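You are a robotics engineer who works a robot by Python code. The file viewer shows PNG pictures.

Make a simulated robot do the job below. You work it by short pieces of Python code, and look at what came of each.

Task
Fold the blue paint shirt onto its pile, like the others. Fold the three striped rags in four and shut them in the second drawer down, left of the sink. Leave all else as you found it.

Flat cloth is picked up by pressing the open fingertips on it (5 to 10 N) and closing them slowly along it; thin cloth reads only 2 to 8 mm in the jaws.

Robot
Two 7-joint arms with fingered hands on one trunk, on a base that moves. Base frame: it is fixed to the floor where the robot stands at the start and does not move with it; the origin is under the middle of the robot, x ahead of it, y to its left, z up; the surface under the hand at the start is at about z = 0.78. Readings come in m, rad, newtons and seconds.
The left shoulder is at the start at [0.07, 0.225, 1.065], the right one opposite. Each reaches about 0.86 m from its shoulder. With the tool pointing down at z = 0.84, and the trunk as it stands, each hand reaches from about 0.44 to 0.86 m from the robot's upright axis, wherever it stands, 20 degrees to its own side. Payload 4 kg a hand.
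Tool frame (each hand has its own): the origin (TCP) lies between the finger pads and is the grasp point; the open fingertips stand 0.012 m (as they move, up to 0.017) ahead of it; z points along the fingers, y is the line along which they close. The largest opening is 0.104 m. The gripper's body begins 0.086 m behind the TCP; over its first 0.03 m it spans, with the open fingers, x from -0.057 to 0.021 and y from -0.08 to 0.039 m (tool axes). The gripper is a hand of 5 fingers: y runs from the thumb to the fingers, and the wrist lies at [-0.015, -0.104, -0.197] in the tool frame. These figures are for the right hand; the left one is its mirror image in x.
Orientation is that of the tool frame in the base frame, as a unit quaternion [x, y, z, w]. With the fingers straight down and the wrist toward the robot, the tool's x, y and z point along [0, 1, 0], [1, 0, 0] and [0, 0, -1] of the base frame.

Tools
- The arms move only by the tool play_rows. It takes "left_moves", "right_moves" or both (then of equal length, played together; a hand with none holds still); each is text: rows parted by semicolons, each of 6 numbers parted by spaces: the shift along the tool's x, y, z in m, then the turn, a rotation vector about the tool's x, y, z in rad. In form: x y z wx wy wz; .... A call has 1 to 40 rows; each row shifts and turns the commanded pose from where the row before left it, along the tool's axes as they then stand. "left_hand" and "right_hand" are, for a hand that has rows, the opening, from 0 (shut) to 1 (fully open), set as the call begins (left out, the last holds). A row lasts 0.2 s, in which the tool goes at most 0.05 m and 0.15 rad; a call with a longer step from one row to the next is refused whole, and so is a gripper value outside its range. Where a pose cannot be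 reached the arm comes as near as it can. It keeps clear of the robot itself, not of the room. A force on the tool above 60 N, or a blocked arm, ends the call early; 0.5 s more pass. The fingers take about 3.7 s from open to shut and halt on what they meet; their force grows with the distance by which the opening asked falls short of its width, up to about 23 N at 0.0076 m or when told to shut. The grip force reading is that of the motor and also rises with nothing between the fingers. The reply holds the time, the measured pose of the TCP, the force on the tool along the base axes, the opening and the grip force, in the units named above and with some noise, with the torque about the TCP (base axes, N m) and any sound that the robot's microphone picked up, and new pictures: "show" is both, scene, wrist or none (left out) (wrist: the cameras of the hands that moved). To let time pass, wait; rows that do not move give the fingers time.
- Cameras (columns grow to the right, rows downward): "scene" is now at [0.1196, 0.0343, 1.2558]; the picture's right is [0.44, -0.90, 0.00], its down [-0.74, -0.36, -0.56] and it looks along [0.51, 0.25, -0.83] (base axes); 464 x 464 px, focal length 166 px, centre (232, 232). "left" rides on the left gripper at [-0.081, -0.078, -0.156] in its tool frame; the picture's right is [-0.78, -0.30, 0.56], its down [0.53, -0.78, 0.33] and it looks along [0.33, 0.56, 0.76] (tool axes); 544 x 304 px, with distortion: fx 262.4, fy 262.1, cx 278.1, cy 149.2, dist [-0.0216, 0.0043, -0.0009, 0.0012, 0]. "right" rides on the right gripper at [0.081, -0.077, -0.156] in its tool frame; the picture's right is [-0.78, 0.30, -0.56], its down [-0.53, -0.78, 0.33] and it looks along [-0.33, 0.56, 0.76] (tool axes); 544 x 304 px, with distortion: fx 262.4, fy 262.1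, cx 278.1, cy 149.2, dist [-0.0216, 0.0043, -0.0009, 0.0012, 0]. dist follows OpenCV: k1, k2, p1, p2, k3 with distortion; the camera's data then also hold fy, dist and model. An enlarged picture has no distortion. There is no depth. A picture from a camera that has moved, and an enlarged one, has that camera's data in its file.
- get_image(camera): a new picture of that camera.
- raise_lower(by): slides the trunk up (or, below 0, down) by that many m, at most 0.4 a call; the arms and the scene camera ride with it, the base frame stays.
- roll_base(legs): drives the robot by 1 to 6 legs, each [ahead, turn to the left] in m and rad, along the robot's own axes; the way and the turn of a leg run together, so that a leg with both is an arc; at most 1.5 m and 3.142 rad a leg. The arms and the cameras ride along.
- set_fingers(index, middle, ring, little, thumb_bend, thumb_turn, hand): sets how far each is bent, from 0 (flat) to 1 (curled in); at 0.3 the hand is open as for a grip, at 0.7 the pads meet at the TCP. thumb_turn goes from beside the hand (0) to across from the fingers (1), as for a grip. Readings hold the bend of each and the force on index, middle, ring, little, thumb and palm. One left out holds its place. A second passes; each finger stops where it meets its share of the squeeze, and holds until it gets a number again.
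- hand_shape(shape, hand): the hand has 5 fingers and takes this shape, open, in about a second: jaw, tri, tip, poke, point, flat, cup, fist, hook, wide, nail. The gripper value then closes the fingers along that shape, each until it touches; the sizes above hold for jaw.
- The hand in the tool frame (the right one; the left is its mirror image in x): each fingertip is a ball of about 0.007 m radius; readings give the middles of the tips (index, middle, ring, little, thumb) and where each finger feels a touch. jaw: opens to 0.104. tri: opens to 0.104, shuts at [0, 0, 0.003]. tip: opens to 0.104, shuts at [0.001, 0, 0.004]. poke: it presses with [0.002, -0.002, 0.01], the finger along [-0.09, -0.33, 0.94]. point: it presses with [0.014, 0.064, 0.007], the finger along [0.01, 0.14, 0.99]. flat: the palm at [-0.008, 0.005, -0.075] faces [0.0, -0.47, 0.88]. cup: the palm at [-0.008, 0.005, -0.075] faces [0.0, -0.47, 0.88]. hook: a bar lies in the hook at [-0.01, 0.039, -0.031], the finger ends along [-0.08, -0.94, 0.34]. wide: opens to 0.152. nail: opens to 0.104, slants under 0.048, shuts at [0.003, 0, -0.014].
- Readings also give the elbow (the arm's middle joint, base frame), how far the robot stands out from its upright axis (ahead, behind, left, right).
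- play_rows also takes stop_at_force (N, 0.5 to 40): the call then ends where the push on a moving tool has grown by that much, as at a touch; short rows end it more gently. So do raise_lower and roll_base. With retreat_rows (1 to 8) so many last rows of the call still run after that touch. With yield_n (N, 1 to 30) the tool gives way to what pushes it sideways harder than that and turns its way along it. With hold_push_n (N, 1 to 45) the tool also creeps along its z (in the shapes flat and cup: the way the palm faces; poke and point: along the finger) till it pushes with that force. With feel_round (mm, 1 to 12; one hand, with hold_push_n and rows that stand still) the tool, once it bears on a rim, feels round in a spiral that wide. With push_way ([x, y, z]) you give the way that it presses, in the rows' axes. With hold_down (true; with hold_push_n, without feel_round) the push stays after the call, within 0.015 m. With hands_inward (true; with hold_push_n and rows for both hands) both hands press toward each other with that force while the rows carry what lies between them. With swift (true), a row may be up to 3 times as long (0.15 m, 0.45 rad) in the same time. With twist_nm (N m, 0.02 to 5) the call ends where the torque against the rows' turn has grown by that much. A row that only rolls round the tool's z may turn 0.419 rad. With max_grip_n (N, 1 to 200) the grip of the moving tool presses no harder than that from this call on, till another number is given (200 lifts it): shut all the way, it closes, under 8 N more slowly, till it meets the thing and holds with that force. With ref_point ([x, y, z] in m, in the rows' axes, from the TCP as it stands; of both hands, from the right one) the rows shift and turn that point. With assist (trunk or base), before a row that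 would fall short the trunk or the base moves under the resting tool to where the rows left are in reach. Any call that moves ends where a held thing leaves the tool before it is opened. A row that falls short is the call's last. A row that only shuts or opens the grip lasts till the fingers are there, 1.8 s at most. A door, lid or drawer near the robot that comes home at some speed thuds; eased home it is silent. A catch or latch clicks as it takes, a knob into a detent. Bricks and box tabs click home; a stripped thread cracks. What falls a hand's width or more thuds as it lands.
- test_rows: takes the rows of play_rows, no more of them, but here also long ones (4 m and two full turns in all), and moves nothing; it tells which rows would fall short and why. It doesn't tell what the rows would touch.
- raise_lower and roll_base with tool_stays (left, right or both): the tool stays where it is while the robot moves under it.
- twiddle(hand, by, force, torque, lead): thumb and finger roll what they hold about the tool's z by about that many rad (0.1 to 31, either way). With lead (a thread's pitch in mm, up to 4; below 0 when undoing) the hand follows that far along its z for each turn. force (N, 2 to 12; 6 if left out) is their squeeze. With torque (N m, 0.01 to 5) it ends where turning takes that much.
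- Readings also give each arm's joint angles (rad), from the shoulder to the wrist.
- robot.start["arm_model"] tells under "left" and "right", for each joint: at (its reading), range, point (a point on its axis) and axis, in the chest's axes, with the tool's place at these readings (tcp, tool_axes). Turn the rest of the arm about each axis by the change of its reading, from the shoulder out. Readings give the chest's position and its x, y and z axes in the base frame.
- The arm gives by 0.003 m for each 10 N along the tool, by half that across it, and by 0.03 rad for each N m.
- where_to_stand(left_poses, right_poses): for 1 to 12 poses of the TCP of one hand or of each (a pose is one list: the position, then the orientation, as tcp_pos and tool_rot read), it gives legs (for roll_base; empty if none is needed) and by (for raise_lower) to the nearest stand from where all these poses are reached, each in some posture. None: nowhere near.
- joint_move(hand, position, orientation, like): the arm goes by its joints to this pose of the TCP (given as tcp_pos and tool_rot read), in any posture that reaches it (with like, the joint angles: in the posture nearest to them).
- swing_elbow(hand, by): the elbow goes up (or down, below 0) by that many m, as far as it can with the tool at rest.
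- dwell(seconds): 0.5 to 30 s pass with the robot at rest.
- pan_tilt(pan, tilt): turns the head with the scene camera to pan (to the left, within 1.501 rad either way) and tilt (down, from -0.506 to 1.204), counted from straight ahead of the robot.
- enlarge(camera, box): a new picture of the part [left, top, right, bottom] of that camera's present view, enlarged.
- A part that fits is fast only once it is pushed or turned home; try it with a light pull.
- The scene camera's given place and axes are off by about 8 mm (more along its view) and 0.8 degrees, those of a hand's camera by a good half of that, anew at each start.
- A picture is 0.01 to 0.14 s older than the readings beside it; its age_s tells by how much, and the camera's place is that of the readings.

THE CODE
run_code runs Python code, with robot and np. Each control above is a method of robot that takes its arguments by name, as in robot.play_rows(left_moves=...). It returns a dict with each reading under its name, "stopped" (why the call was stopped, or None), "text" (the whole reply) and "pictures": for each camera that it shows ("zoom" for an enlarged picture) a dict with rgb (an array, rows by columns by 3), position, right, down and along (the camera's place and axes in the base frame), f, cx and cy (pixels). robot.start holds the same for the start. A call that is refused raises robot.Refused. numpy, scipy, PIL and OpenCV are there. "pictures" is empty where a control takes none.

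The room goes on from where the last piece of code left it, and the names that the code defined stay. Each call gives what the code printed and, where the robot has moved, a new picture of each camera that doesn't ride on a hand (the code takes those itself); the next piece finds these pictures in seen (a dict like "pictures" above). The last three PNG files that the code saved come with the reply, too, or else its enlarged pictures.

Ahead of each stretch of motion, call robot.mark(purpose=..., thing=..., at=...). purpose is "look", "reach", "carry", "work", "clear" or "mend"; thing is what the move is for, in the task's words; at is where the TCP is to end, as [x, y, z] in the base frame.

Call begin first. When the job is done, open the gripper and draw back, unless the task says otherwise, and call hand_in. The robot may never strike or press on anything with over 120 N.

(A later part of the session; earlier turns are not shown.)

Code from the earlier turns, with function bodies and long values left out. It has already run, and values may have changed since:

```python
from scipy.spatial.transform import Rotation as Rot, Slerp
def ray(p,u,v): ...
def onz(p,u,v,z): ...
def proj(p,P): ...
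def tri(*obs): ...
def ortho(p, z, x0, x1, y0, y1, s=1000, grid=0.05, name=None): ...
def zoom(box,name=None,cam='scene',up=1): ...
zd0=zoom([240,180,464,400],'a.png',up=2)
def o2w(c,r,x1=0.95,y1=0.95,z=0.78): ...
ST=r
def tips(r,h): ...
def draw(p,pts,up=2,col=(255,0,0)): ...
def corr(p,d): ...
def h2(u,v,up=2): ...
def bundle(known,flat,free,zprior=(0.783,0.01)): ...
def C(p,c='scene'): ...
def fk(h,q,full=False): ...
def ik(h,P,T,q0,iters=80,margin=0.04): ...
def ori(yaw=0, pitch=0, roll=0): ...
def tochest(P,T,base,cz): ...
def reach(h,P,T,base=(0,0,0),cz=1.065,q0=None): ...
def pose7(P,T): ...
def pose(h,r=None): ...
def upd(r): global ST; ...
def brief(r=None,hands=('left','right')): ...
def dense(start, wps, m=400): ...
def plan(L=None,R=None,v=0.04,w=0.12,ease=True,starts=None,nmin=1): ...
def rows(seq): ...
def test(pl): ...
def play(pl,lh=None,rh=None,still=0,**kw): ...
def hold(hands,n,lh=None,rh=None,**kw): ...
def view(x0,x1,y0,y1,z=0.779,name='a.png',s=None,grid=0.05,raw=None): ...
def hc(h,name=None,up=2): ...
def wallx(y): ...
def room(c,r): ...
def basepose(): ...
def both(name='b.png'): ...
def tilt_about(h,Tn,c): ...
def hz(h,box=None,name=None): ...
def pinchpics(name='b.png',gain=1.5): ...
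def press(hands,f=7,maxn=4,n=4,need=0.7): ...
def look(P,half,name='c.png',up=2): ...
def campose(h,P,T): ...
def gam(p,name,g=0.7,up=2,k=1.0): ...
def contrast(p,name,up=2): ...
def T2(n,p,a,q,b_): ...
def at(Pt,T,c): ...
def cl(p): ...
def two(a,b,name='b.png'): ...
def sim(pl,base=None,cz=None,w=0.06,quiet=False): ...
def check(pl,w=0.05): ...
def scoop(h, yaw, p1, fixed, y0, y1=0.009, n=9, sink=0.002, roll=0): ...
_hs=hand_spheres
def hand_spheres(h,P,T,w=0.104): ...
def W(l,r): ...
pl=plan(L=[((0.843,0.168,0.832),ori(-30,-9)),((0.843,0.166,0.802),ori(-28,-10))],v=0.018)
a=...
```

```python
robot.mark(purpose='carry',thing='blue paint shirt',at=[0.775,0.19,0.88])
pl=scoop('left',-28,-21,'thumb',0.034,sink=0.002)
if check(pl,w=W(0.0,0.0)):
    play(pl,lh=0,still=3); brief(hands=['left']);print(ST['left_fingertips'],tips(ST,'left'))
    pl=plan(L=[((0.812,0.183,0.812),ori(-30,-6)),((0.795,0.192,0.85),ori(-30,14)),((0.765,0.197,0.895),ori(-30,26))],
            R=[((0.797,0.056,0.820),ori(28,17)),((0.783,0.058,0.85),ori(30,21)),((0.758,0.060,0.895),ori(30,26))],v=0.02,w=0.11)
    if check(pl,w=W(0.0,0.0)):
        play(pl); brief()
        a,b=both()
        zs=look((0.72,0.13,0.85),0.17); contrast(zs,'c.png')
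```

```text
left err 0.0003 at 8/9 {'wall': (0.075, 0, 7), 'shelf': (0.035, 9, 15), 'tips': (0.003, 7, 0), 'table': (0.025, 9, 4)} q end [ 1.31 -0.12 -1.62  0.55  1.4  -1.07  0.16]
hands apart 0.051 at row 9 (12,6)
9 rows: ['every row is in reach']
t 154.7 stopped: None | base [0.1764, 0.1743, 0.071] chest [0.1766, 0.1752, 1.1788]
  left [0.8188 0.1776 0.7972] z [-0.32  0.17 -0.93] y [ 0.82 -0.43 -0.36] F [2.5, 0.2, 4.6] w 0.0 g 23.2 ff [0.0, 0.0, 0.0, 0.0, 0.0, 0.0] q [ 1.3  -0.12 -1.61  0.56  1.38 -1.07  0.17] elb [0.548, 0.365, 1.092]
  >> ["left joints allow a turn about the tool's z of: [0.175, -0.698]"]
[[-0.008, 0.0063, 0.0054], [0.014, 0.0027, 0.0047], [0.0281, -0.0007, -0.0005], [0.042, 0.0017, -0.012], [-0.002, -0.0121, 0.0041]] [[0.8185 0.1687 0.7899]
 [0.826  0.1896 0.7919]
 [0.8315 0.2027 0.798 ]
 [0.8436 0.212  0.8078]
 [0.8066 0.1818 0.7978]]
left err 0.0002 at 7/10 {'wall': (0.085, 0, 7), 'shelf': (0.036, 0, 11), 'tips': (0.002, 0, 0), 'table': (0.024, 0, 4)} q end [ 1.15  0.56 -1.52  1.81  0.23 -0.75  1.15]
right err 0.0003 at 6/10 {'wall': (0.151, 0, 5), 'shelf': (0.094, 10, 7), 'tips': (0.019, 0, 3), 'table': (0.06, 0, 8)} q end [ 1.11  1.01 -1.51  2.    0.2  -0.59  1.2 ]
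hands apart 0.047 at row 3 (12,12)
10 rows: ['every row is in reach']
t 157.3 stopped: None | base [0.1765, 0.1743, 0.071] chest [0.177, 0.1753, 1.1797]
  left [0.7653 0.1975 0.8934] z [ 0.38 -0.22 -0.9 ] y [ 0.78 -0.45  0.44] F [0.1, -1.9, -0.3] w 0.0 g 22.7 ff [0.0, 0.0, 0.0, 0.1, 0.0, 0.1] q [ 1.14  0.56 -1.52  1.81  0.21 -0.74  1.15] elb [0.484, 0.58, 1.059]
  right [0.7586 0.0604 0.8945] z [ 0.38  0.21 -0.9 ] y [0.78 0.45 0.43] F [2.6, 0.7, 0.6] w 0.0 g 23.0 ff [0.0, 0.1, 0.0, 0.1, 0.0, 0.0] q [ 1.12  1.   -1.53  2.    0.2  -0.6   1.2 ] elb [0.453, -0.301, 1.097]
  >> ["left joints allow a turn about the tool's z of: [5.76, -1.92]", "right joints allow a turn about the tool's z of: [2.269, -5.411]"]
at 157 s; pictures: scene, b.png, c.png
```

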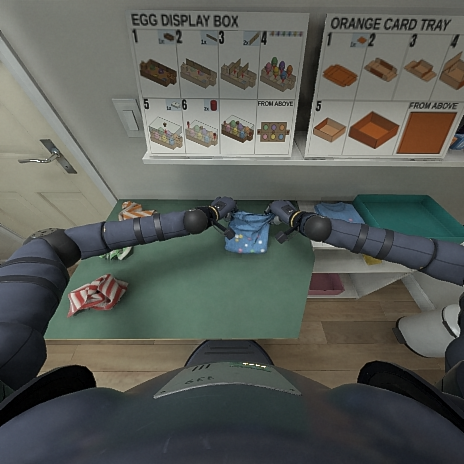

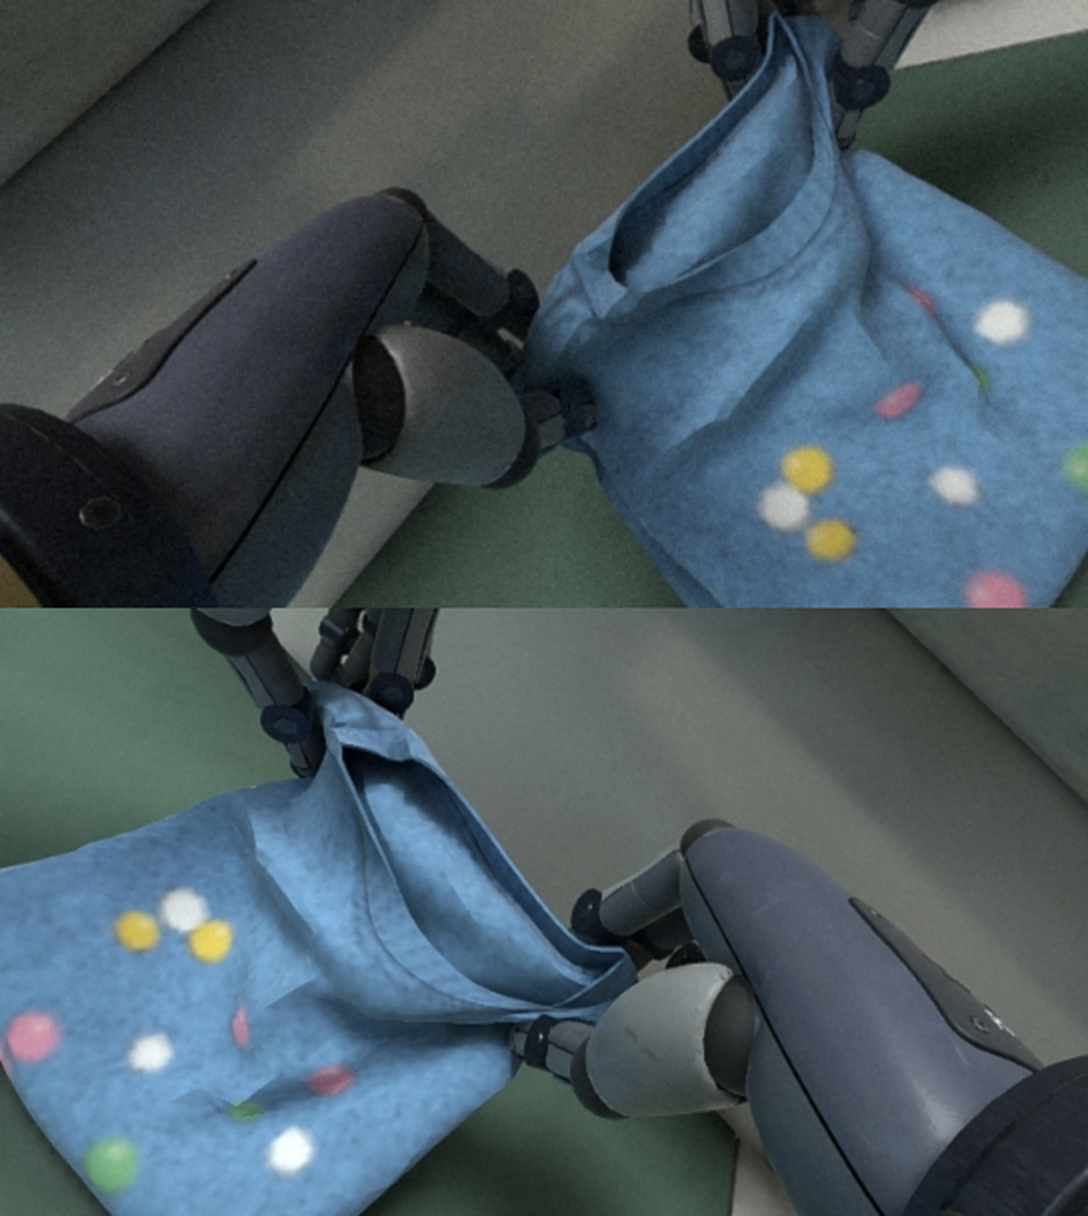

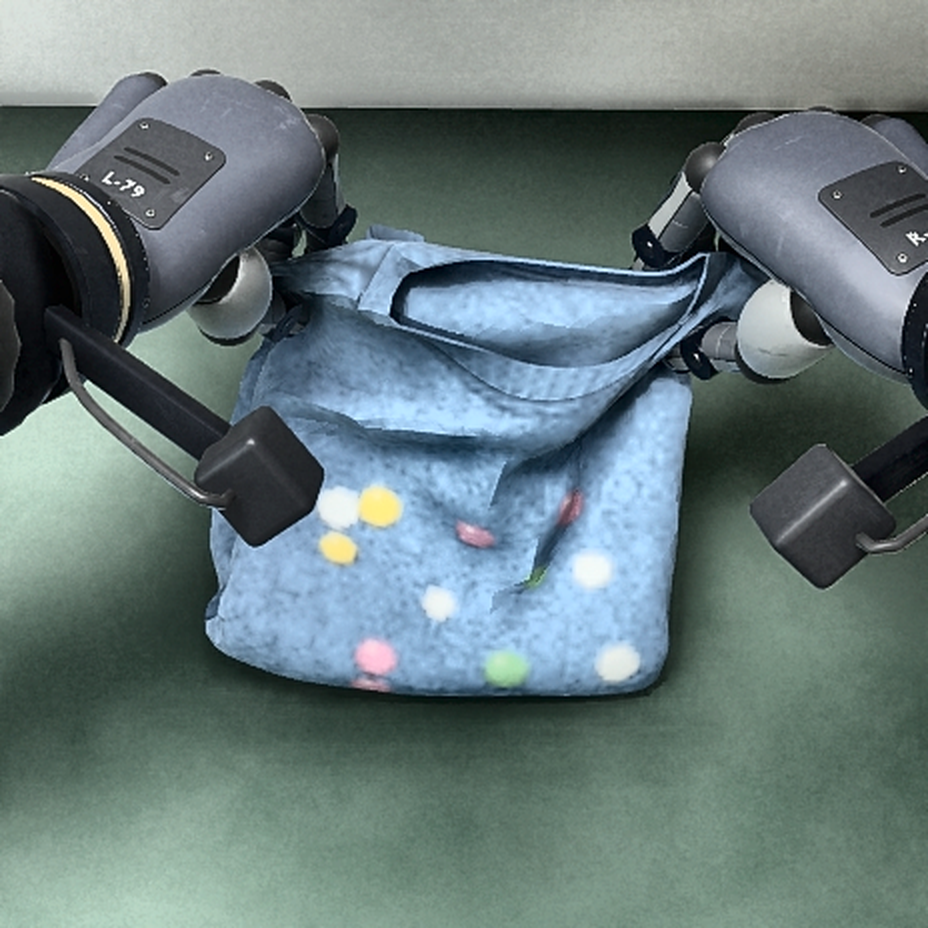

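```python
pl=plan(L=[((0.735,0.197,0.945),ori(-30,30)),((0.715,0.197,1.005),ori(-30,30))],R=[((0.728,0.060,0.945),ori(30,30)),((0.708,0.060,1.005),ori(30,30))],v=0.022)
if check(pl,w=W(0.0,0.0)):
    play(pl,still=1); brief()
    a,b=both()
    zs=look((0.70,0.13,0.9),0.17); contrast(zs,'c.png')
def pair(c,yaw,pitch,half=0.0686,spread=30,skew=0.0):
    n=np.array([-np.sin(np.radians(yaw)),np.cos(np.radians(yaw)),0]);c=np.array(c,float)
    return (c+half*n,ori(yaw+3-spread,pitch)),(c-half*n,ori(yaw+3+spread,pitch))
def pairplan(lst,**kw):
    ps=[pair(*x) for x in lst];return plan(L=[p[0] for p in ps],R=[p[1] for p in ps],**kw)
lst=[((0.745,-0.305,0.995),6,32),((0.775,-0.303,0.975),6,32),((0.83,-0.298,0.945),6,30),((0.878,-0.294,0.90),6,24),((0.90,-0.292,0.862),6,16),((0.945,-0.288,0.86),6,16)]
s_=pair((0.70,-0.31,1.005),6,30)
lay=pairplan(lst,starts={'left':s_[0],'right':s_[1]})
for base in [(0.22,-0.1,-0.25),(0.22,-0.17,-0.12),(0.22,-0.25,0.0),(0.26,-0.25,0.0)]:
    print(base);sim(lay,base,1.18,w=0.02)
```

```text
left err 0.0002 at 7/7 {'wall': (0.181, 0, 5), 'shelf': (0.044, 7, 5), 'tips': (0.097, 0, 3), 'table': (0.125, 0, 8)} q end [ 1.28  0.65 -1.44  2.13  0.33 -0.97  1.16]
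right err 0.0003 at 1/7 {'wall': (0.199, 0, 5), 'shelf': (0.058, 7, 5), 'tips': (0.098, 0, 3), 'table': (0.127, 0, 8)} q end [ 1.28  1.16 -1.46  2.31  0.37 -0.76  1.17]
hands apart 0.079 at row 0 (12,12)
7 rows: ['every row is in reach']
t 159.5 stopped: None | base [0.1765, 0.1743, 0.071] chest [0.177, 0.1753, 1.1786]
  left [0.7154 0.1974 1.0051] z [ 0.42 -0.25 -0.87] y [ 0.75 -0.44  0.49] F [0.7, -2.3, -1.1] w 0.0 g 22.7 ff [0.0, 0.0, 0.0, 0.0, 0.0, 0.0] q [ 1.28  0.65 -1.43  2.12  0.36 -0.97  1.15] elb [0.483, 0.605, 1.102]
  right [0.7081 0.0592 1.0051] z [ 0.44  0.25 -0.86] y [0.75 0.43 0.51] F [1.0, -0.2, -0.2] w 0.0 g 23.2 ff [0.0, 0.1, 0.1, 0.0, 0.0, 0.1] q [ 1.24  1.17 -1.42  2.31  0.37 -0.75  1.16] elb [0.421, -0.331, 1.134]
  >> ["left joints allow a turn about the tool's z of: [0.698, -1.222]", "right joints allow a turn about the tool's z of: [1.92, -0.524]"]
(0.22, -0.1, -0.25)
left err 0.0003 at 7/9 {'wall': (0.024, 9, 5), 'shelf': (0.029, 9, 15), 'tips': (0.061, 9, 3), 'table': (0.104, 8, 8)} q end [ 1.22  0.36 -1.49  1.24  0.44 -0.86  1.16]
right err 0.0016 at 9/9 {'wall': (0.013, 9, 5), 'shelf': (0.023, 3, 7), 'tips': (0.061, 9, 3), 'table': (0.104, 8, 8)} q end [ 1.37 -0.   -2.53  0.12  0.33  0.82  1.76]
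hands apart 0.058 at row 9 (12,12)
(0.22, -0.17, -0.12)
left err 0.0003 at 8/9 {'wall': (0.024, 9, 5), 'shelf': (0.032, 3, 7), 'tips': (0.061, 9, 3), 'table': (0.104, 8, 8)} q end [ 1.24  0.35 -1.53  1.24  0.51 -0.77  1.07]
right err 0.0003 at 7/9 {'wall': (0.013, 9, 5), 'shelf': (0.023, 3, 7), 'tips': (0.061, 9, 3), 'table': (0.104, 8, 8)} q end [ 1.62  0.22 -2.53  0.81  0.5   0.4   1.57]
hands apart 0.058 at row 9 (12,12)
(0.22, -0.25, 0.0)
left err 0.0002 at 6/9 {'wall': (0.024, 9, 5), 'shelf': (0.032, 3, 7), 'tips': (0.061, 9, 3), 'table': (0.104, 8, 8)} q end [ 1.28  0.36 -1.59  1.22  0.62 -0.64  0.95]
right err 0.0003 at 5/9 {'wall': (0.013, 9, 5), 'shelf': (0.015, 9, 15), 'tips': (0.061, 9, 3), 'table': (0.104, 8, 8)} q end [ 1.7   0.29 -2.53  1.05  0.77  0.19  1.35]
hands apart 0.058 at row 9 (12,12)
(0.26, -0.25, 0.0)
left err 0.0069 at 0/9 {'wall': (0.024, 9, 5), 'shelf': (0.032, 3, 7), 'tips': (0.061, 9, 3), 'table': (0.104, 8, 8)} q end [ 1.25  0.44 -1.58  1.42  0.51 -0.74  1.07]
right err 0.0003 at 8/9 {'wall': (0.013, 9, 5), 'shelf': (0.007, 9, 15), 'tips': (0.061, 9, 3), 'table': (0.104, 8, 8)} q end [ 1.7   0.44 -2.38  1.29  1.3   0.02  0.65]
hands apart 0.058 at row 9 (12,12)
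at 160 s; pictures: scene, b.png, c.png
```

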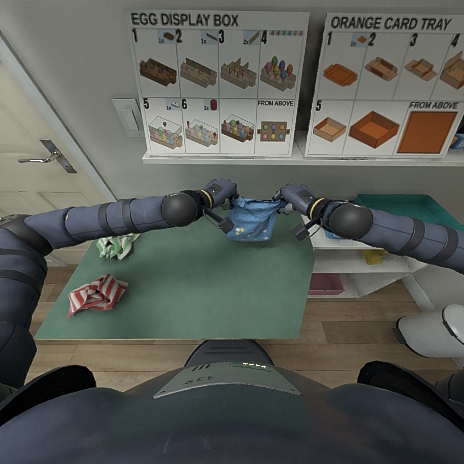

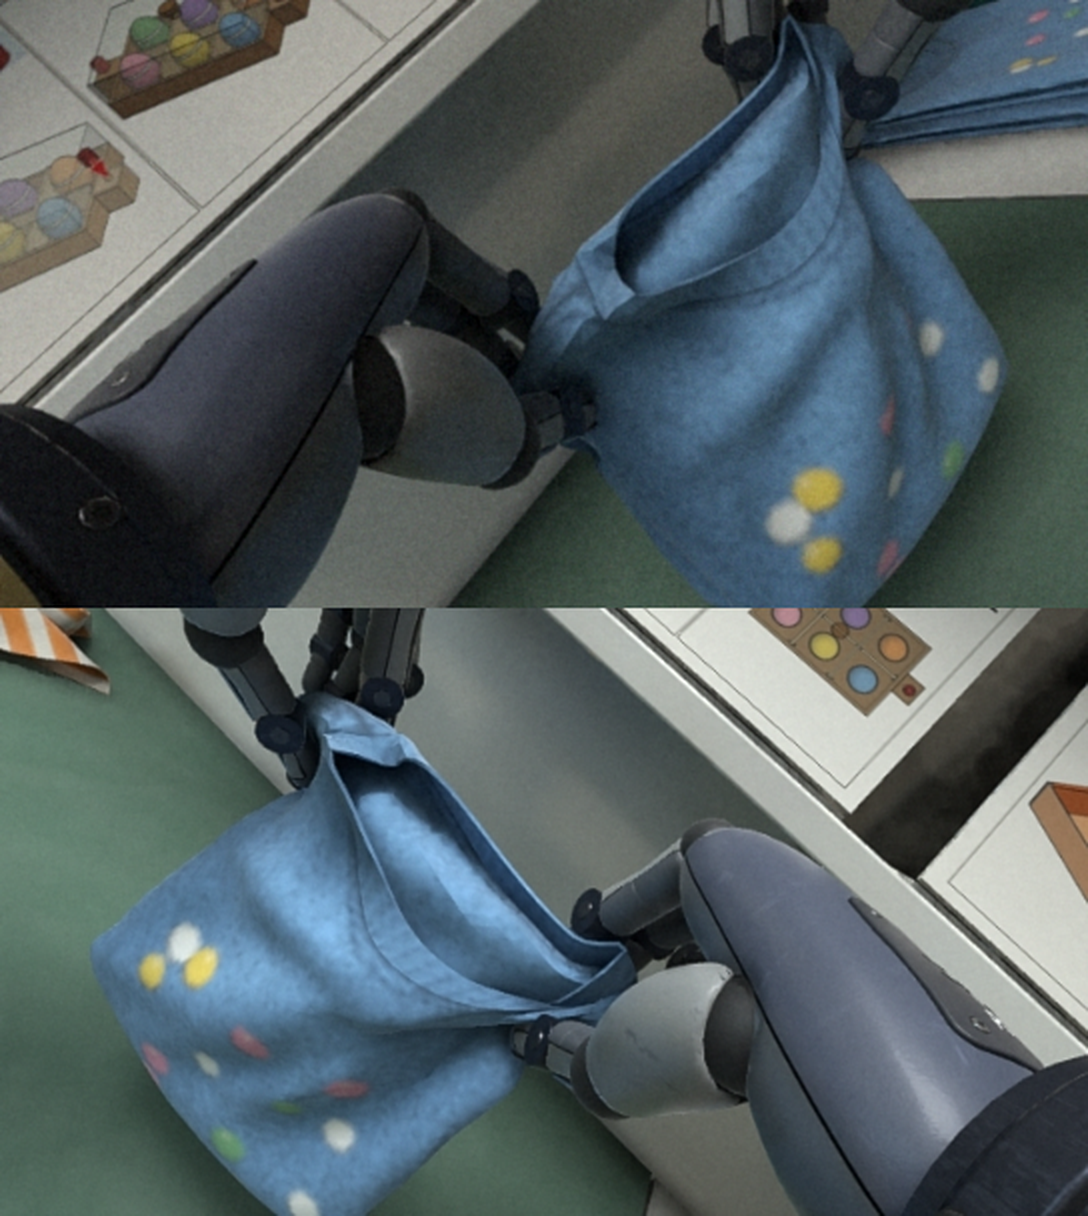

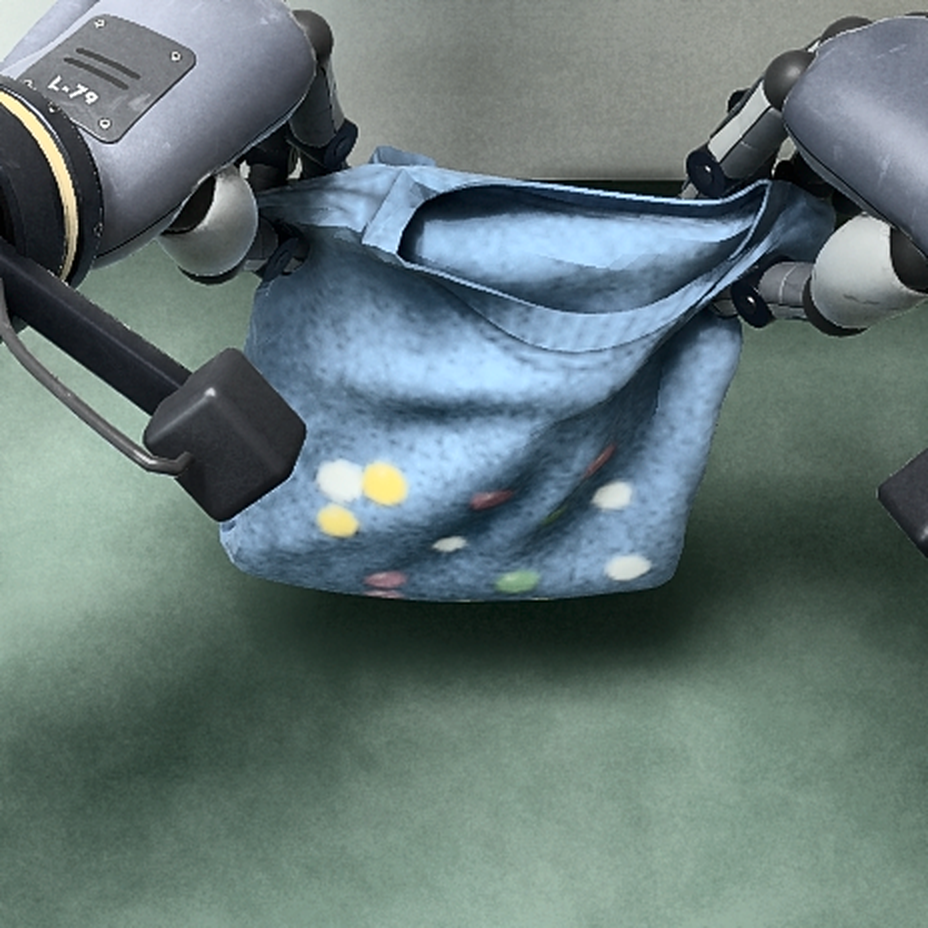

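```python
robot.mark(purpose='carry',thing='blue paint shirt',at=[0.71,-0.305,1.005])
upd(robot.roll_base(legs=[[0,-1.72]])); brief()
P4=robot.get_image(camera='scene')['pictures']['scene']
zk=C(zoom([130,60,400,330],'a.png',up=2))
```

```text
t 164.6 stopped: None | base [0.1757, 0.1746, -1.666] chest [0.1763, 0.1753, 1.1787]
  left [ 0.1138 -0.3601  1.005 ] z [-0.31 -0.39 -0.87] y [-0.55 -0.67  0.5 ] F [-2.3, 0.1, 0.0] w 0.0 g 23.7 ff [0.0, 0.0, 0.0, 0.1, 0.0, 0.1] q [ 1.27  0.65 -1.43  2.13  0.35 -0.98  1.15] elb [0.553, -0.194, 1.101]
  right [-0.0208 -0.331   1.0055] z [ 0.19 -0.47 -0.86] y [ 0.31 -0.8   0.51] F [-0.4, -0.8, 1.0] w 0.0 g 23.2 ff [0.0, 0.0, 0.0, 0.0, 0.0, 0.0] q [ 1.27  1.17 -1.45  2.31  0.36 -0.74  1.18] elb [-0.362, 0.013, 1.138]
at 165 s; pictures: scene, a.png
```

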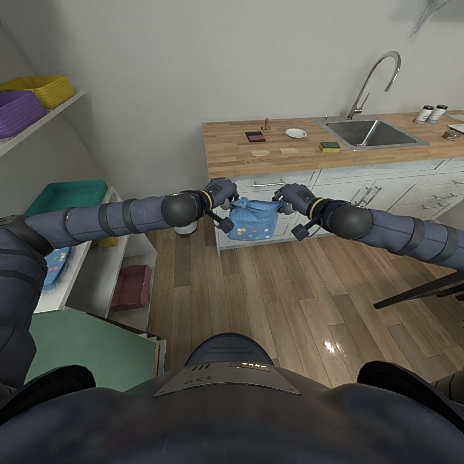

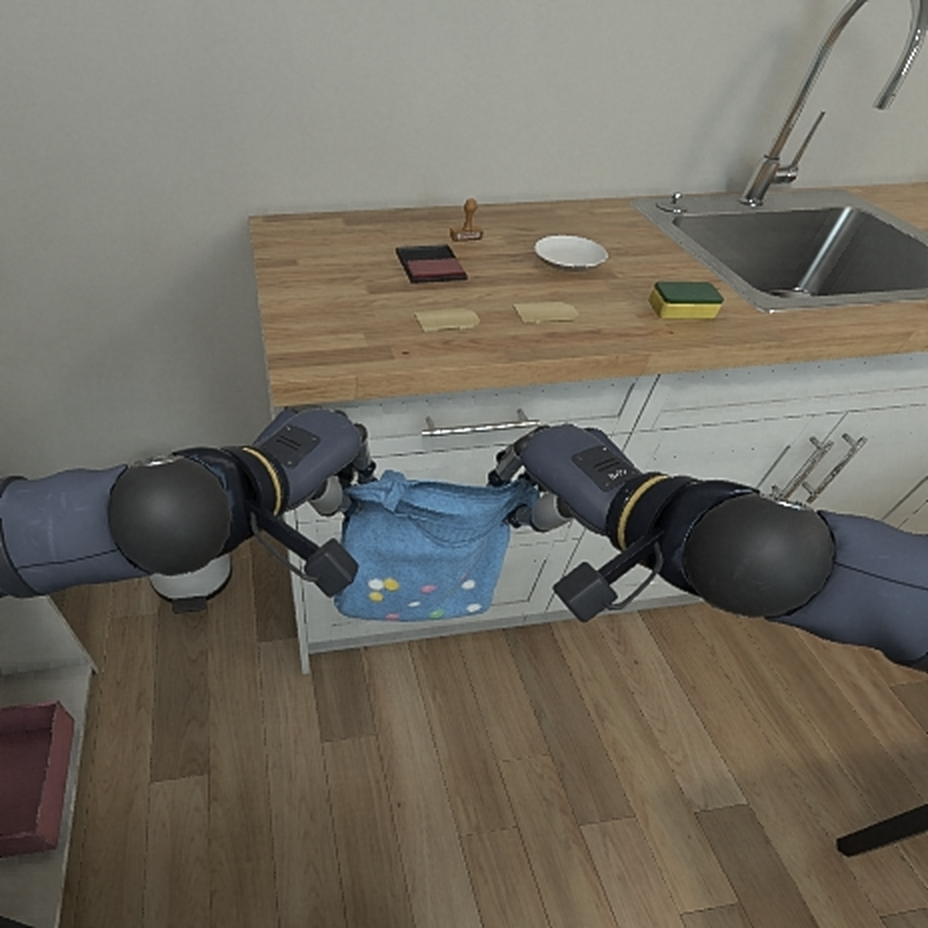

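```python
Zd=C(zd0)
T2('counter front-left top',Zd,(70,238),zk,(271,378))
T2('counter back-left',Zd,(130,65),zk,(249,217))
T2('handle1 left',Zd,(285,370),zk,(423,432))
T2('handle1 right',Zd,(503,412),zk,(538,424))
T2('knot',Zd,(278,249),zk,(406,353))
T2('tag hole',Zd,(404,224),zk,(474,319))
print('plinth corner',onz(zk,*h2(304,672),0),'chair leg',onz(zk,*h2(843,852),0), 'unit corner',onz(zk,*h2(97,672),0))
def drive(b,legs,n=12):
    b=np.array(b,float);out=[b.copy()]
    for d,t in legs:
        for k in range(n):
            th=b[2]+t/n/2;b=b+[d/n*np.cos(th),d/n*np.sin(th),t/n];out.append(b.copy())
    return np.array(out)
legs=[[0.2,0.0],[0.2,0.75],[0,0.86]]
tr=drive(basepose(),legs);print(tr[-1])
for b_ in tr[::3]:
    Rz=Rot.from_euler('z',b_[2]).as_matrix()[:2,:2]
    print(np.round(b_,2),np.round(b_[:2]+Rz@[0.56,0.01],2),np.round(b_[:2]+Rz@[0.56,-0.17],2),'corner',round(np.linalg.norm(b_[:2]-[0.375,-0.02]),3))
```

```text
counter front-left top [ 0.1958 -0.7005  0.9174] 0.0013
counter back-left [ 0.233  -1.3293  0.9019] 0.0001
handle1 left [-0.0401 -0.7191  0.7964] 0.0013
handle1 right [-0.3152 -0.8789  0.6793] 0.0005
knot [-0.0071 -0.7579  0.9148] 0.0004
tag hole [-0.116  -0.7953  0.9455] 0.0026
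plinth corner [ 0.1961 -0.7466  0.    ] chair leg [-0.9988 -0.1653  0.    ] unit corner [ 0.7573 -0.8     0.    ]
[ 0.213  -0.2114 -0.0515]
[ 0.18  0.18 -1.66] [ 0.14 -0.38] [-0.04 -0.37] corner 0.279
[ 0.17  0.13 -1.66] [ 0.13 -0.43] [-0.05 -0.42] corner 0.25
[ 0.17  0.08 -1.66] [ 0.13 -0.48] [-0.05 -0.47] corner 0.229
[ 0.16  0.03 -1.66] [ 0.12 -0.53] [-0.06 -0.52] corner 0.217
[ 0.16 -0.02 -1.66] [ 0.12 -0.58] [-0.06 -0.57] corner 0.217
[ 0.16 -0.07 -1.47] [ 0.22 -0.63] [ 0.04 -0.65] corner 0.223
[ 0.17 -0.12 -1.29] [ 0.33 -0.66] [ 0.16 -0.71] corner 0.231
[ 0.19 -0.17 -1.1 ] [ 0.45 -0.66] [ 0.29 -0.75] corner 0.241
[ 0.21 -0.21 -0.91] [ 0.56 -0.65] [ 0.42 -0.76] corner 0.251
[ 0.21 -0.21 -0.7 ] [ 0.65 -0.56] [ 0.53 -0.7 ] corner 0.251
[ 0.21 -0.21 -0.48] [ 0.71 -0.46] [ 0.63 -0.62] corner 0.251
[ 0.21 -0.21 -0.27] [ 0.76 -0.35] [ 0.71 -0.52] corner 0.251
[ 0.21 -0.21 -0.05] [ 0.77 -0.23] [ 0.76 -0.41] corner 0.251
at 165 s; pictures: none, as the robot has not moved
```

```python
def clear_path(legs):
    tr=drive(basepose(),legs);m=9;mc=9;mx=0
    for b_ in tr:
        Rz=Rot.from_euler('z',b_[2]).as_matrix()[:2,:2]
        for q in ([0.56,0.02],[0.56,-0.08],[0.56,-0.18]):
            p=b_[:2]+Rz@q; v=np.array([p[0]-0.2,p[1]+0.70]); m=min(m,np.linalg.norm(np.maximum(v,0)) if v.max()>0 else v.max())
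            if p[1]<-0.42: mx=max(mx,p[0])
        mc=min(mc,np.linalg.norm(b_[:2]-[0.375,-0.02]))
    return np.round(tr[-1],3),round(m,3),round(mc,3),round(mx,3)
for legs in [[[0.17,-0.12],[0.10,0.62],[0.10,0.25],[0,0.80]],[[0.16,-0.16],[0.13,0.75],[0.08,0.2],[0,0.77]],[[0.15,-0.2],[0.22,1.0],[0,0.77]]]:
    print(legs,clear_path(legs))
for base in [(0.2,-0.16,-0.1),(0.21,-0.16,-0.1)]:
    print(base);sim(lay,base,1.18,w=0.02)
```

```text
[[0.17, -0.12], [0.1, 0.62], [0.1, 0.25], [0, 0.8]] (array([ 0.211, -0.176, -0.112]), np.float64(0.03), np.float64(0.224), np.float64(0.731))
[[0.16, -0.16], [0.13, 0.75], [0.08, 0.2], [0, 0.77]] (array([ 0.21 , -0.174, -0.102]), np.float64(0.024), np.float64(0.225), np.float64(0.733))
[[0.15, -0.2], [0.22, 1.0], [0, 0.77]] (array([ 0.192, -0.178, -0.092]), np.float64(-0.003), np.float64(0.232), np.float64(0.717))
(0.2, -0.16, -0.1)
left err 0.0002 at 6/9 {'wall': (0.024, 9, 5), 'shelf': (0.032, 3, 7), 'tips': (0.061, 9, 3), 'table': (0.104, 8, 8)} q end [ 1.26  0.24 -1.53  1.08  0.57 -0.7   0.99]
right err 0.0003 at 3/9 {'wall': (0.013, 9, 5), 'shelf': (0.023, 3, 7), 'tips': (0.061, 9, 3), 'table': (0.104, 8, 8)} q end [ 1.57  0.21 -2.53  0.65  0.43  0.49  1.66]
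hands apart 0.058 at row 9 (12,12)
(0.21, -0.16, -0.1)
left err 0.0002 at 6/9 {'wall': (0.024, 9, 5), 'shelf': (0.032, 3, 7), 'tips': (0.061, 9, 3), 'table': (0.104, 8, 8)} q end [ 1.25  0.27 -1.53  1.14  0.54 -0.73  1.03]
right err 0.0003 at 4/9 {'wall': (0.013, 9, 5), 'shelf': (0.023, 3, 7), 'tips': (0.061, 9, 3), 'table': (0.104, 8, 8)} q end [ 1.6   0.24 -2.53  0.75  0.47  0.44  1.6 ]
hands apart 0.058 at row 9 (12,12)
at 165 s; pictures: none, as the robot has not moved
```

```python
legs=[[0.14,-0.10],[0.10,0.66],[0.10,0.26],[0,0.70]]
print(clear_path(legs))
if clear_path(legs)[1]>0.05:
    upd(robot.roll_base(legs=legs)); brief()
    zs=look((0.80,-0.30,0.87),0.2); contrast(zs,'c.png')
    a,b=both()
```

```text
(array([ 0.227, -0.143, -0.142]), np.float64(0.067), np.float64(0.193), np.float64(0.74))
t 172.2 stopped: stopped in leg 3: the robot was blocked (the scanner: something stands in an arm's way); the commanded pose is now the measured one | base [0.2132, -0.1264, -0.887] chest [0.2151, -0.1282, 1.1787]
  left [ 0.5442 -0.5544  1.005 ] z [ 0.05 -0.5  -0.87] y [ 0.08 -0.86  0.5 ] F [-2.4, -1.7, 0.7] w 0.0 g 22.5 ff [0.0, 0.0, 0.0, 0.0, 0.1, 0.1] q [ 1.27  0.65 -1.43  2.13  0.35 -0.98  1.15] elb [0.7419, -0.129, 1.1]
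  right [ 0.4282 -0.6279  1.0053] z [ 0.46 -0.21 -0.86] y [ 0.78 -0.36  0.51] F [1.4, -3.0, 0.1] w 0.0 g 23.1 ff [0.0, 0.1, 0.0, 0.0, 0.1, 0.0] q [ 1.27  1.17 -1.45  2.31  0.36 -0.75  1.18] elb [-0.056, -0.621, 1.137]
  >> ['stops so far: 1', "stopped in leg 3: the robot was blocked (the scanner: something stands in an arm's way); the commanded pose is now the measured one"]
at 172 s; pictures: scene, c.png, b.png
```

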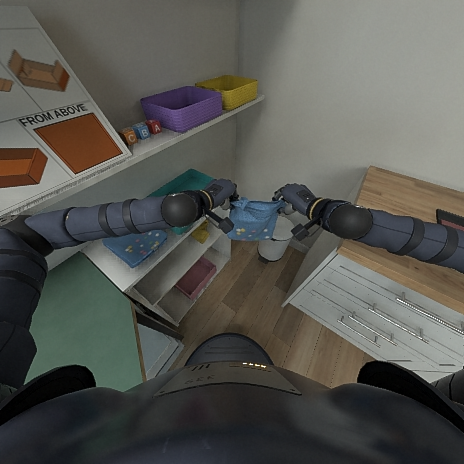

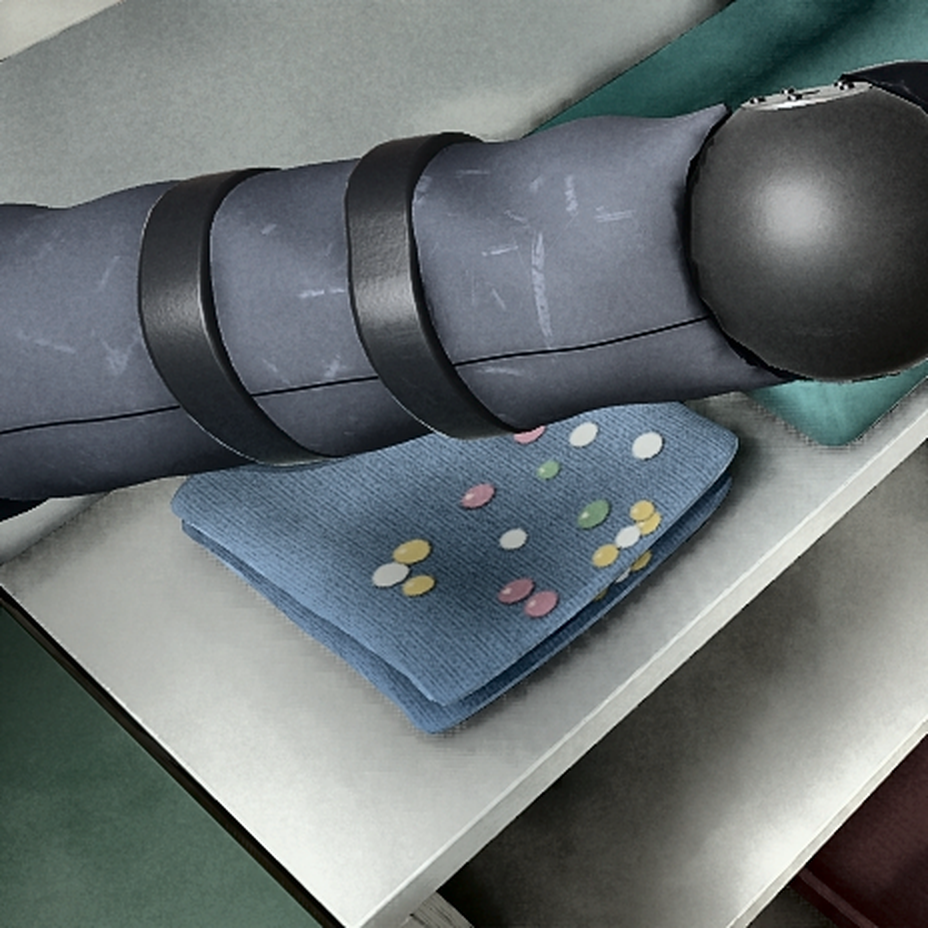

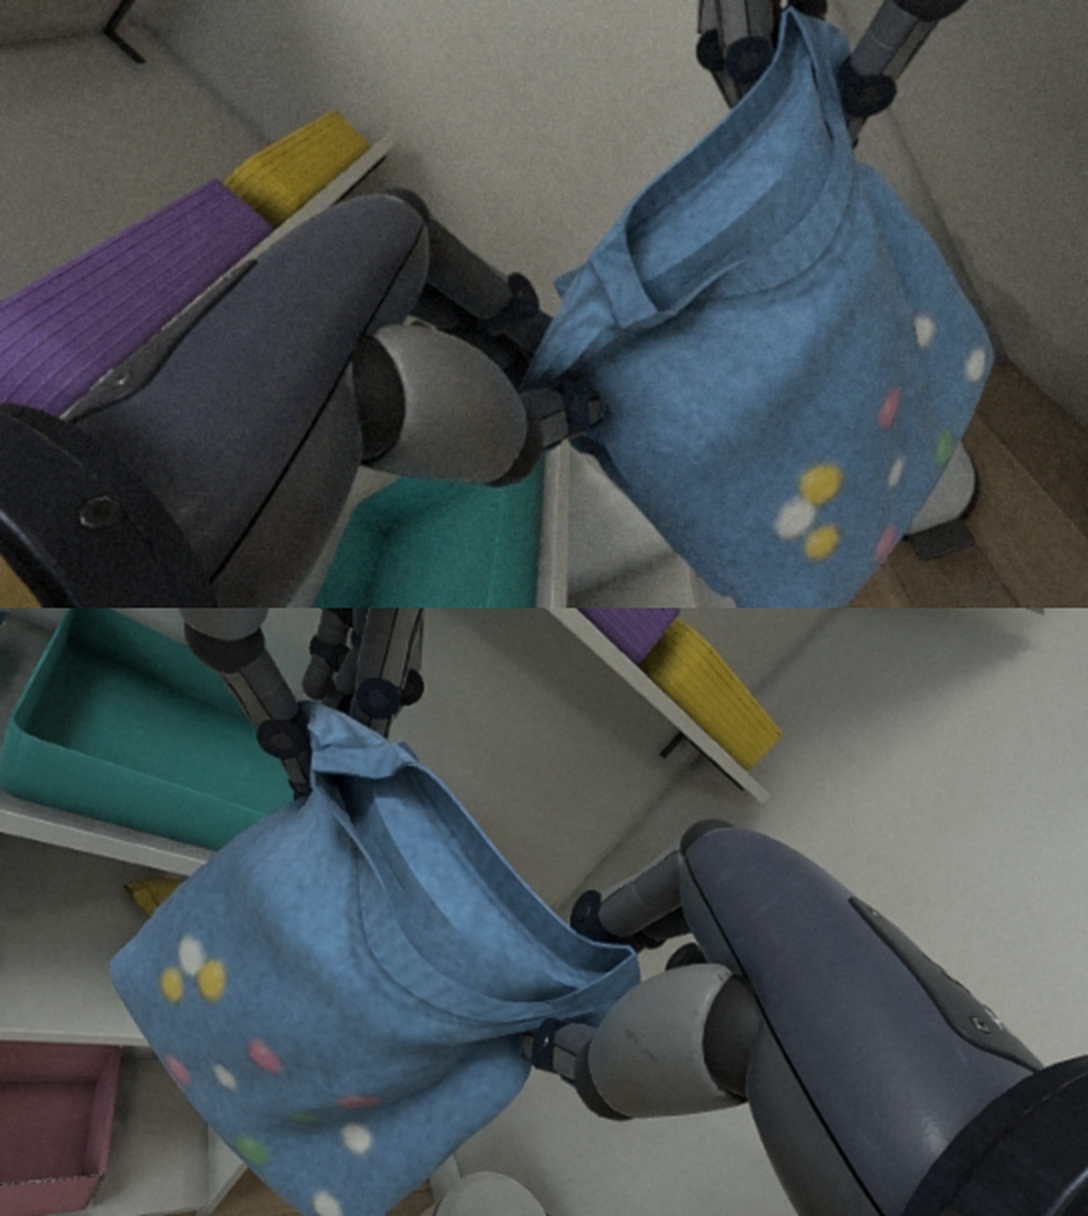

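```python
upd(robot.swing_elbow(hand='left',by=-0.12)); brief(hands=['left'])
if ST['left_elbow'][2]<1.04:
    upd(robot.roll_base(legs=[[0,-0.165-basepose()[2]]])); brief()
    zs=look((0.80,-0.30,0.87),0.2); contrast(zs,'c.png')
    a,b=both()
```

```text
t 173.5 stopped: None | base [0.2132, -0.1264, -0.887] chest [0.2148, -0.1282, 1.1786]
  left [ 0.5444 -0.5542  1.0047] z [ 0.05 -0.49 -0.87] y [ 0.08 -0.87  0.5 ] F [-1.2, -1.1, 0.4] w 0.0 g 23.6 ff [0.1, 0.1, 0.0, 0.0, 0.0, 0.0] q [ 0.8   0.47 -0.9   2.13  0.37 -1.14  0.65] elb [0.682, -0.129, 0.979]
  >> ['stops so far: 1']
t 176.0 stopped: None | base [0.2149, -0.126, -0.162] chest [0.2149, -0.1285, 1.1786]
  left [ 0.7446 -0.2277  1.0045] z [ 0.36 -0.34 -0.87] y [ 0.63 -0.59  0.5 ] F [-1.2, -1.1, 0.5] w 0.0 g 22.9 ff [0.0, 0.1, 0.0, 0.0, 0.0, 0.0] q [ 0.8   0.47 -0.9   2.12  0.36 -1.14  0.66] elb [0.564, 0.182, 0.979]
  right [ 0.7069 -0.3593  1.0049] z [ 0.48  0.15 -0.86] y [0.82 0.25 0.51] F [1.8, -2.7, 0.2] w 0.0 g 23.1 ff [0.1, 0.0, 0.0, 0.0, 0.0, 0.0] q [ 1.27  1.17 -1.45  2.31  0.36 -0.75  1.17] elb [0.341, -0.676, 1.137]
  >> ['stops so far: 1']
at 177 s; pictures: scene, c.png, b.png
```

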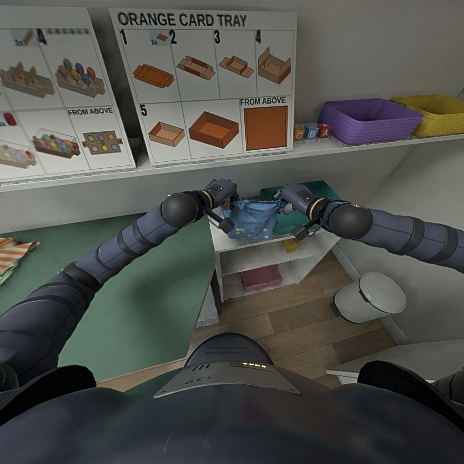

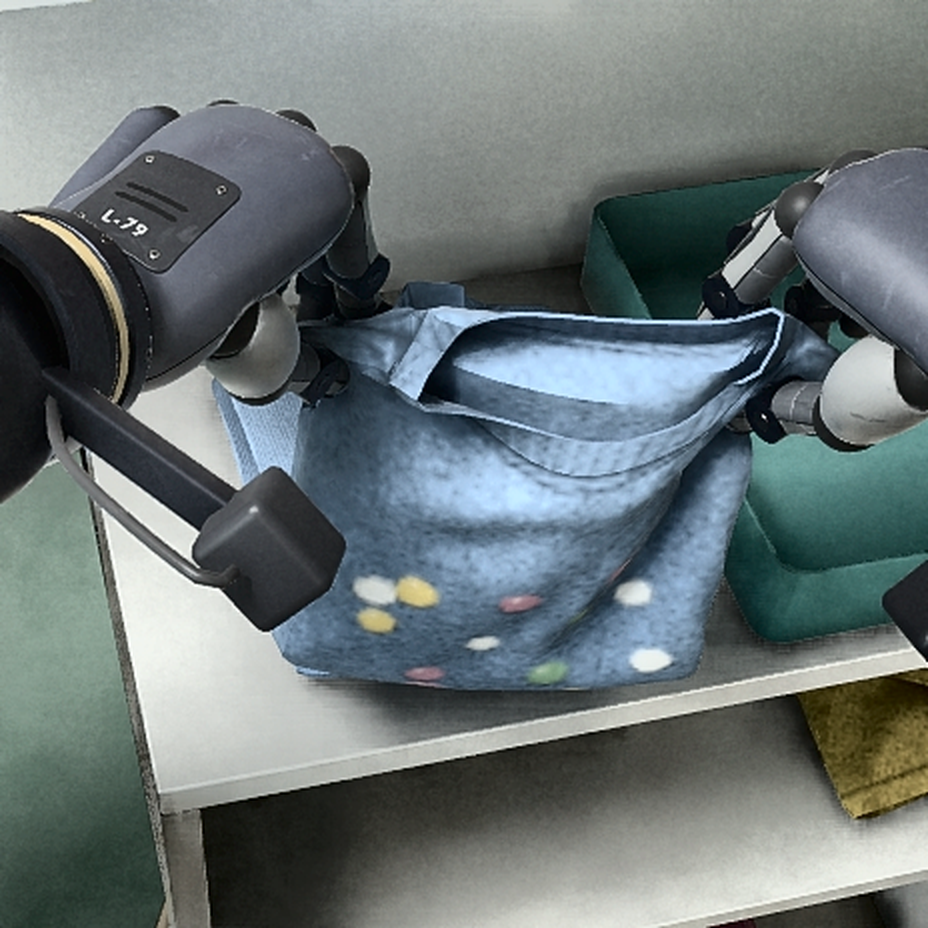

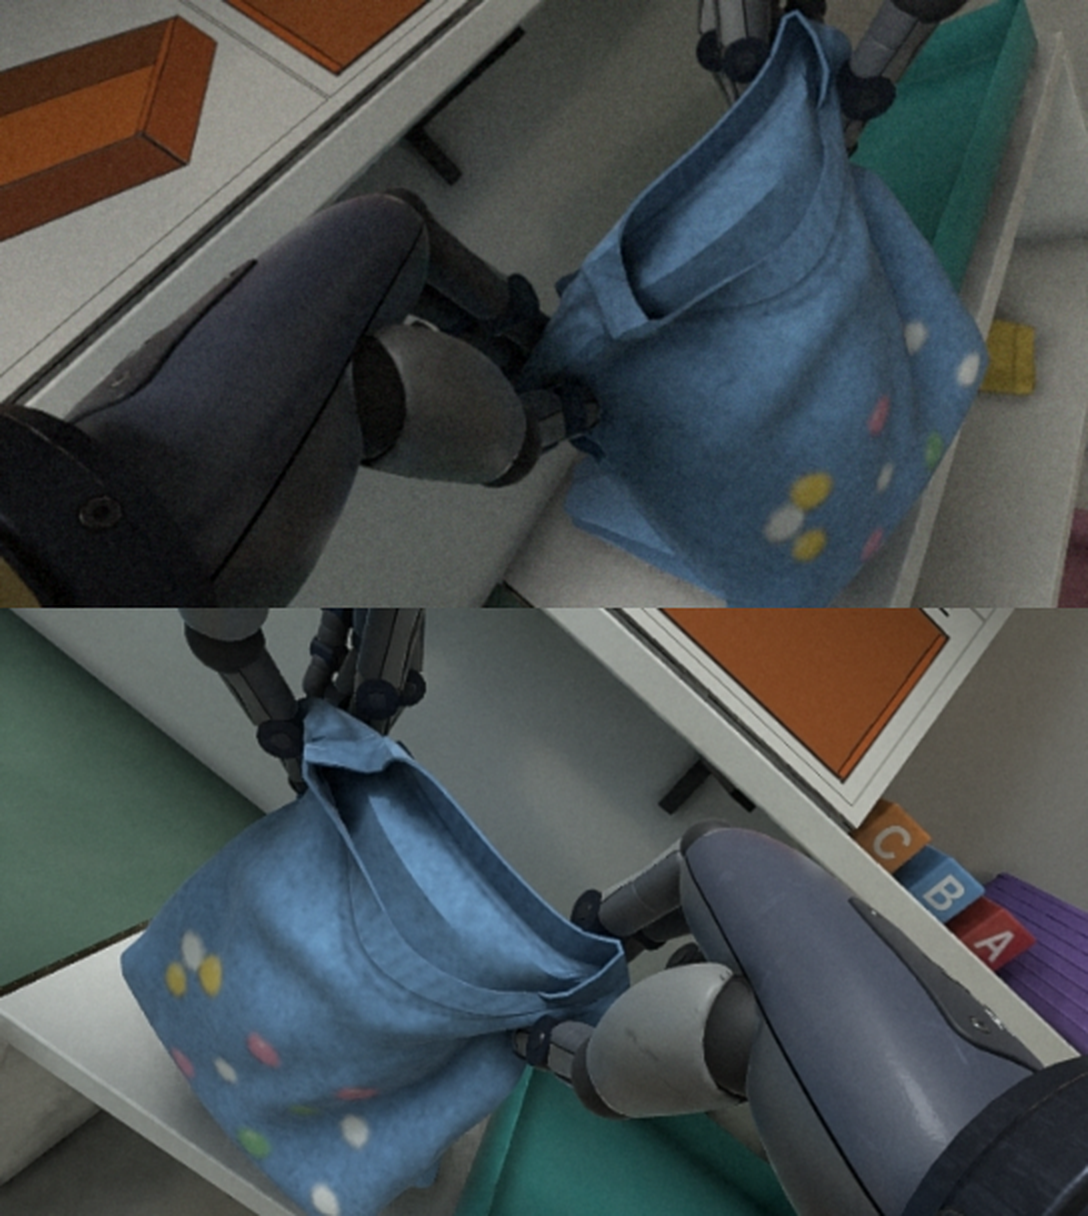

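```python
print('unit corner (was 0.719,-0.1506)',onz(zs,*h2(160,797),0.776))
def T3(n,*o):
    X,e=tri(*[(p,*h2(*uv)) for p,uv in o]);print(n,X,e);return X
T3('green low',(zs,(547,672)),(a,(934,450)),(b,(254,534)))
T3('white low right',(zs,(650,660)),(a,(968,369)),(b,(323,592)))
T3('pink low',(zs,(423,673)),(a,(872,545)),(b,(182,455)))
T3('yellow',(zs,(376,621)),(a,(809,545)),(b,(176,371)))
T3('pile far-left corner',(zs,(215,385)),(a,(566,505)))
for z in (0.83,0.85,0.87): print('tray rim',z,onz(zs,*h2(595,207),z),onz(zs,*h2(790,572),z))
print('tray foot',onz(zs,*h2(770,640),0.776),onz(zs,*h2(583,290),0.776))
```

```text
unit corner (was 0.719,-0.1506) [ 0.7154 -0.1497  0.776 ]
green low [ 0.695  -0.3073  0.866 ] [0.0017, 0.0024, 0.0008]
white low right [ 0.6904 -0.3463  0.8725] [0.0023, 0.0031, 0.0013]
pink low [ 0.7041 -0.2595  0.8634] [0.0017, 0.0028, 0.0011]
yellow [ 0.7044 -0.239   0.9016] [0.0017, 0.0027, 0.001]
pile far-left corner [ 0.8266 -0.1994  0.9118] [0.0054, 0.0054]
tray rim 0.83 [ 1.0122 -0.422   0.83  ] [ 0.7524 -0.4385  0.83  ]
tray rim 0.85 [ 0.988  -0.4121  0.85  ] [ 0.7378 -0.4281  0.85  ]
tray rim 0.87 [ 0.9639 -0.4022  0.87  ] [ 0.7231 -0.4176  0.87  ]
tray foot [ 0.754  -0.4431  0.776 ] [ 1.0071 -0.4218  0.776 ]
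at 177 s; pictures: none, as the robot has not moved
```

```python
robot.mark(purpose='carry',thing='blue paint shirt',at=[0.893,-0.292,0.862])
lst=[((0.745,-0.302,1.003),0,32),((0.768,-0.304,0.985),7,33),((0.778,-0.303,0.968),7,33),((0.825,-0.299,0.95),7,31),((0.868,-0.295,0.912),7,25),((0.891,-0.292,0.868),7,15)]
pl=pairplan(lst,v=0.02,w=0.08)
if check(pl,w=W(0,0)):
    play(pl,still=1); brief()
    zs=look((0.84,-0.30,0.85),0.17); contrast(zs,'c.png')
    ortho(zs,0.84,0.68,1.02,-0.46,-0.14,s=2800,name='a.png',grid=0.02)
    a,b=both()
```

```text
left err 0.0001 at 14/16 {'wall': (0.084, 16, 5), 'shelf': (0.029, 0, 7), 'tips': (0.072, 16, 3), 'table': (0.112, 7, 13)} q end [ 0.86  0.22 -0.95  1.43  0.2  -1.1   0.77]
right err 0.0003 at 3/16 {'wall': (0.069, 16, 5), 'shelf': (0.024, 6, 7), 'tips': (0.072, 16, 3), 'table': (0.113, 16, 8)} q end [ 1.72  0.35 -2.53  1.05  0.51  0.37  1.46]
hands apart 0.056 at row 16 (12,12)
16 rows: ['every row is in reach']
t 180.2 stopped: None | base [0.2149, -0.126, -0.163] chest [0.2149, -0.1278, 1.1798]
  left [ 0.8826 -0.2243  0.8685] z [ 0.24 -0.09 -0.97] y [ 0.91 -0.33  0.26] F [-0.9, -1.1, 1.9] w 0.0 g 22.9 ff [0.1, 0.1, 0.0, 0.0, 0.1, 0.0] q [ 0.85  0.22 -0.94  1.43  0.19 -1.1   0.76] elb [0.577, 0.097, 0.973]
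  right [ 0.8992 -0.3602  0.8684] z [ 0.2   0.16 -0.97] y [0.74 0.62 0.26] F [0.4, -0.2, 3.0] w 0.0 g 22.9 ff [0.0, 0.0, 0.1, 0.1, 0.0, 0.1] q [ 1.73  0.33 -2.56  1.05  0.57  0.38  1.42] elb [0.543, -0.507, 1.213]
  >> ["left joints allow a turn about the tool's z of: [1.92, -1.396]", "right joints allow a turn about the tool's z of: [2.443, -0.698]", 'stops so far: 1']
at 180 s; pictures: scene, c.png, a.png, b.png
```

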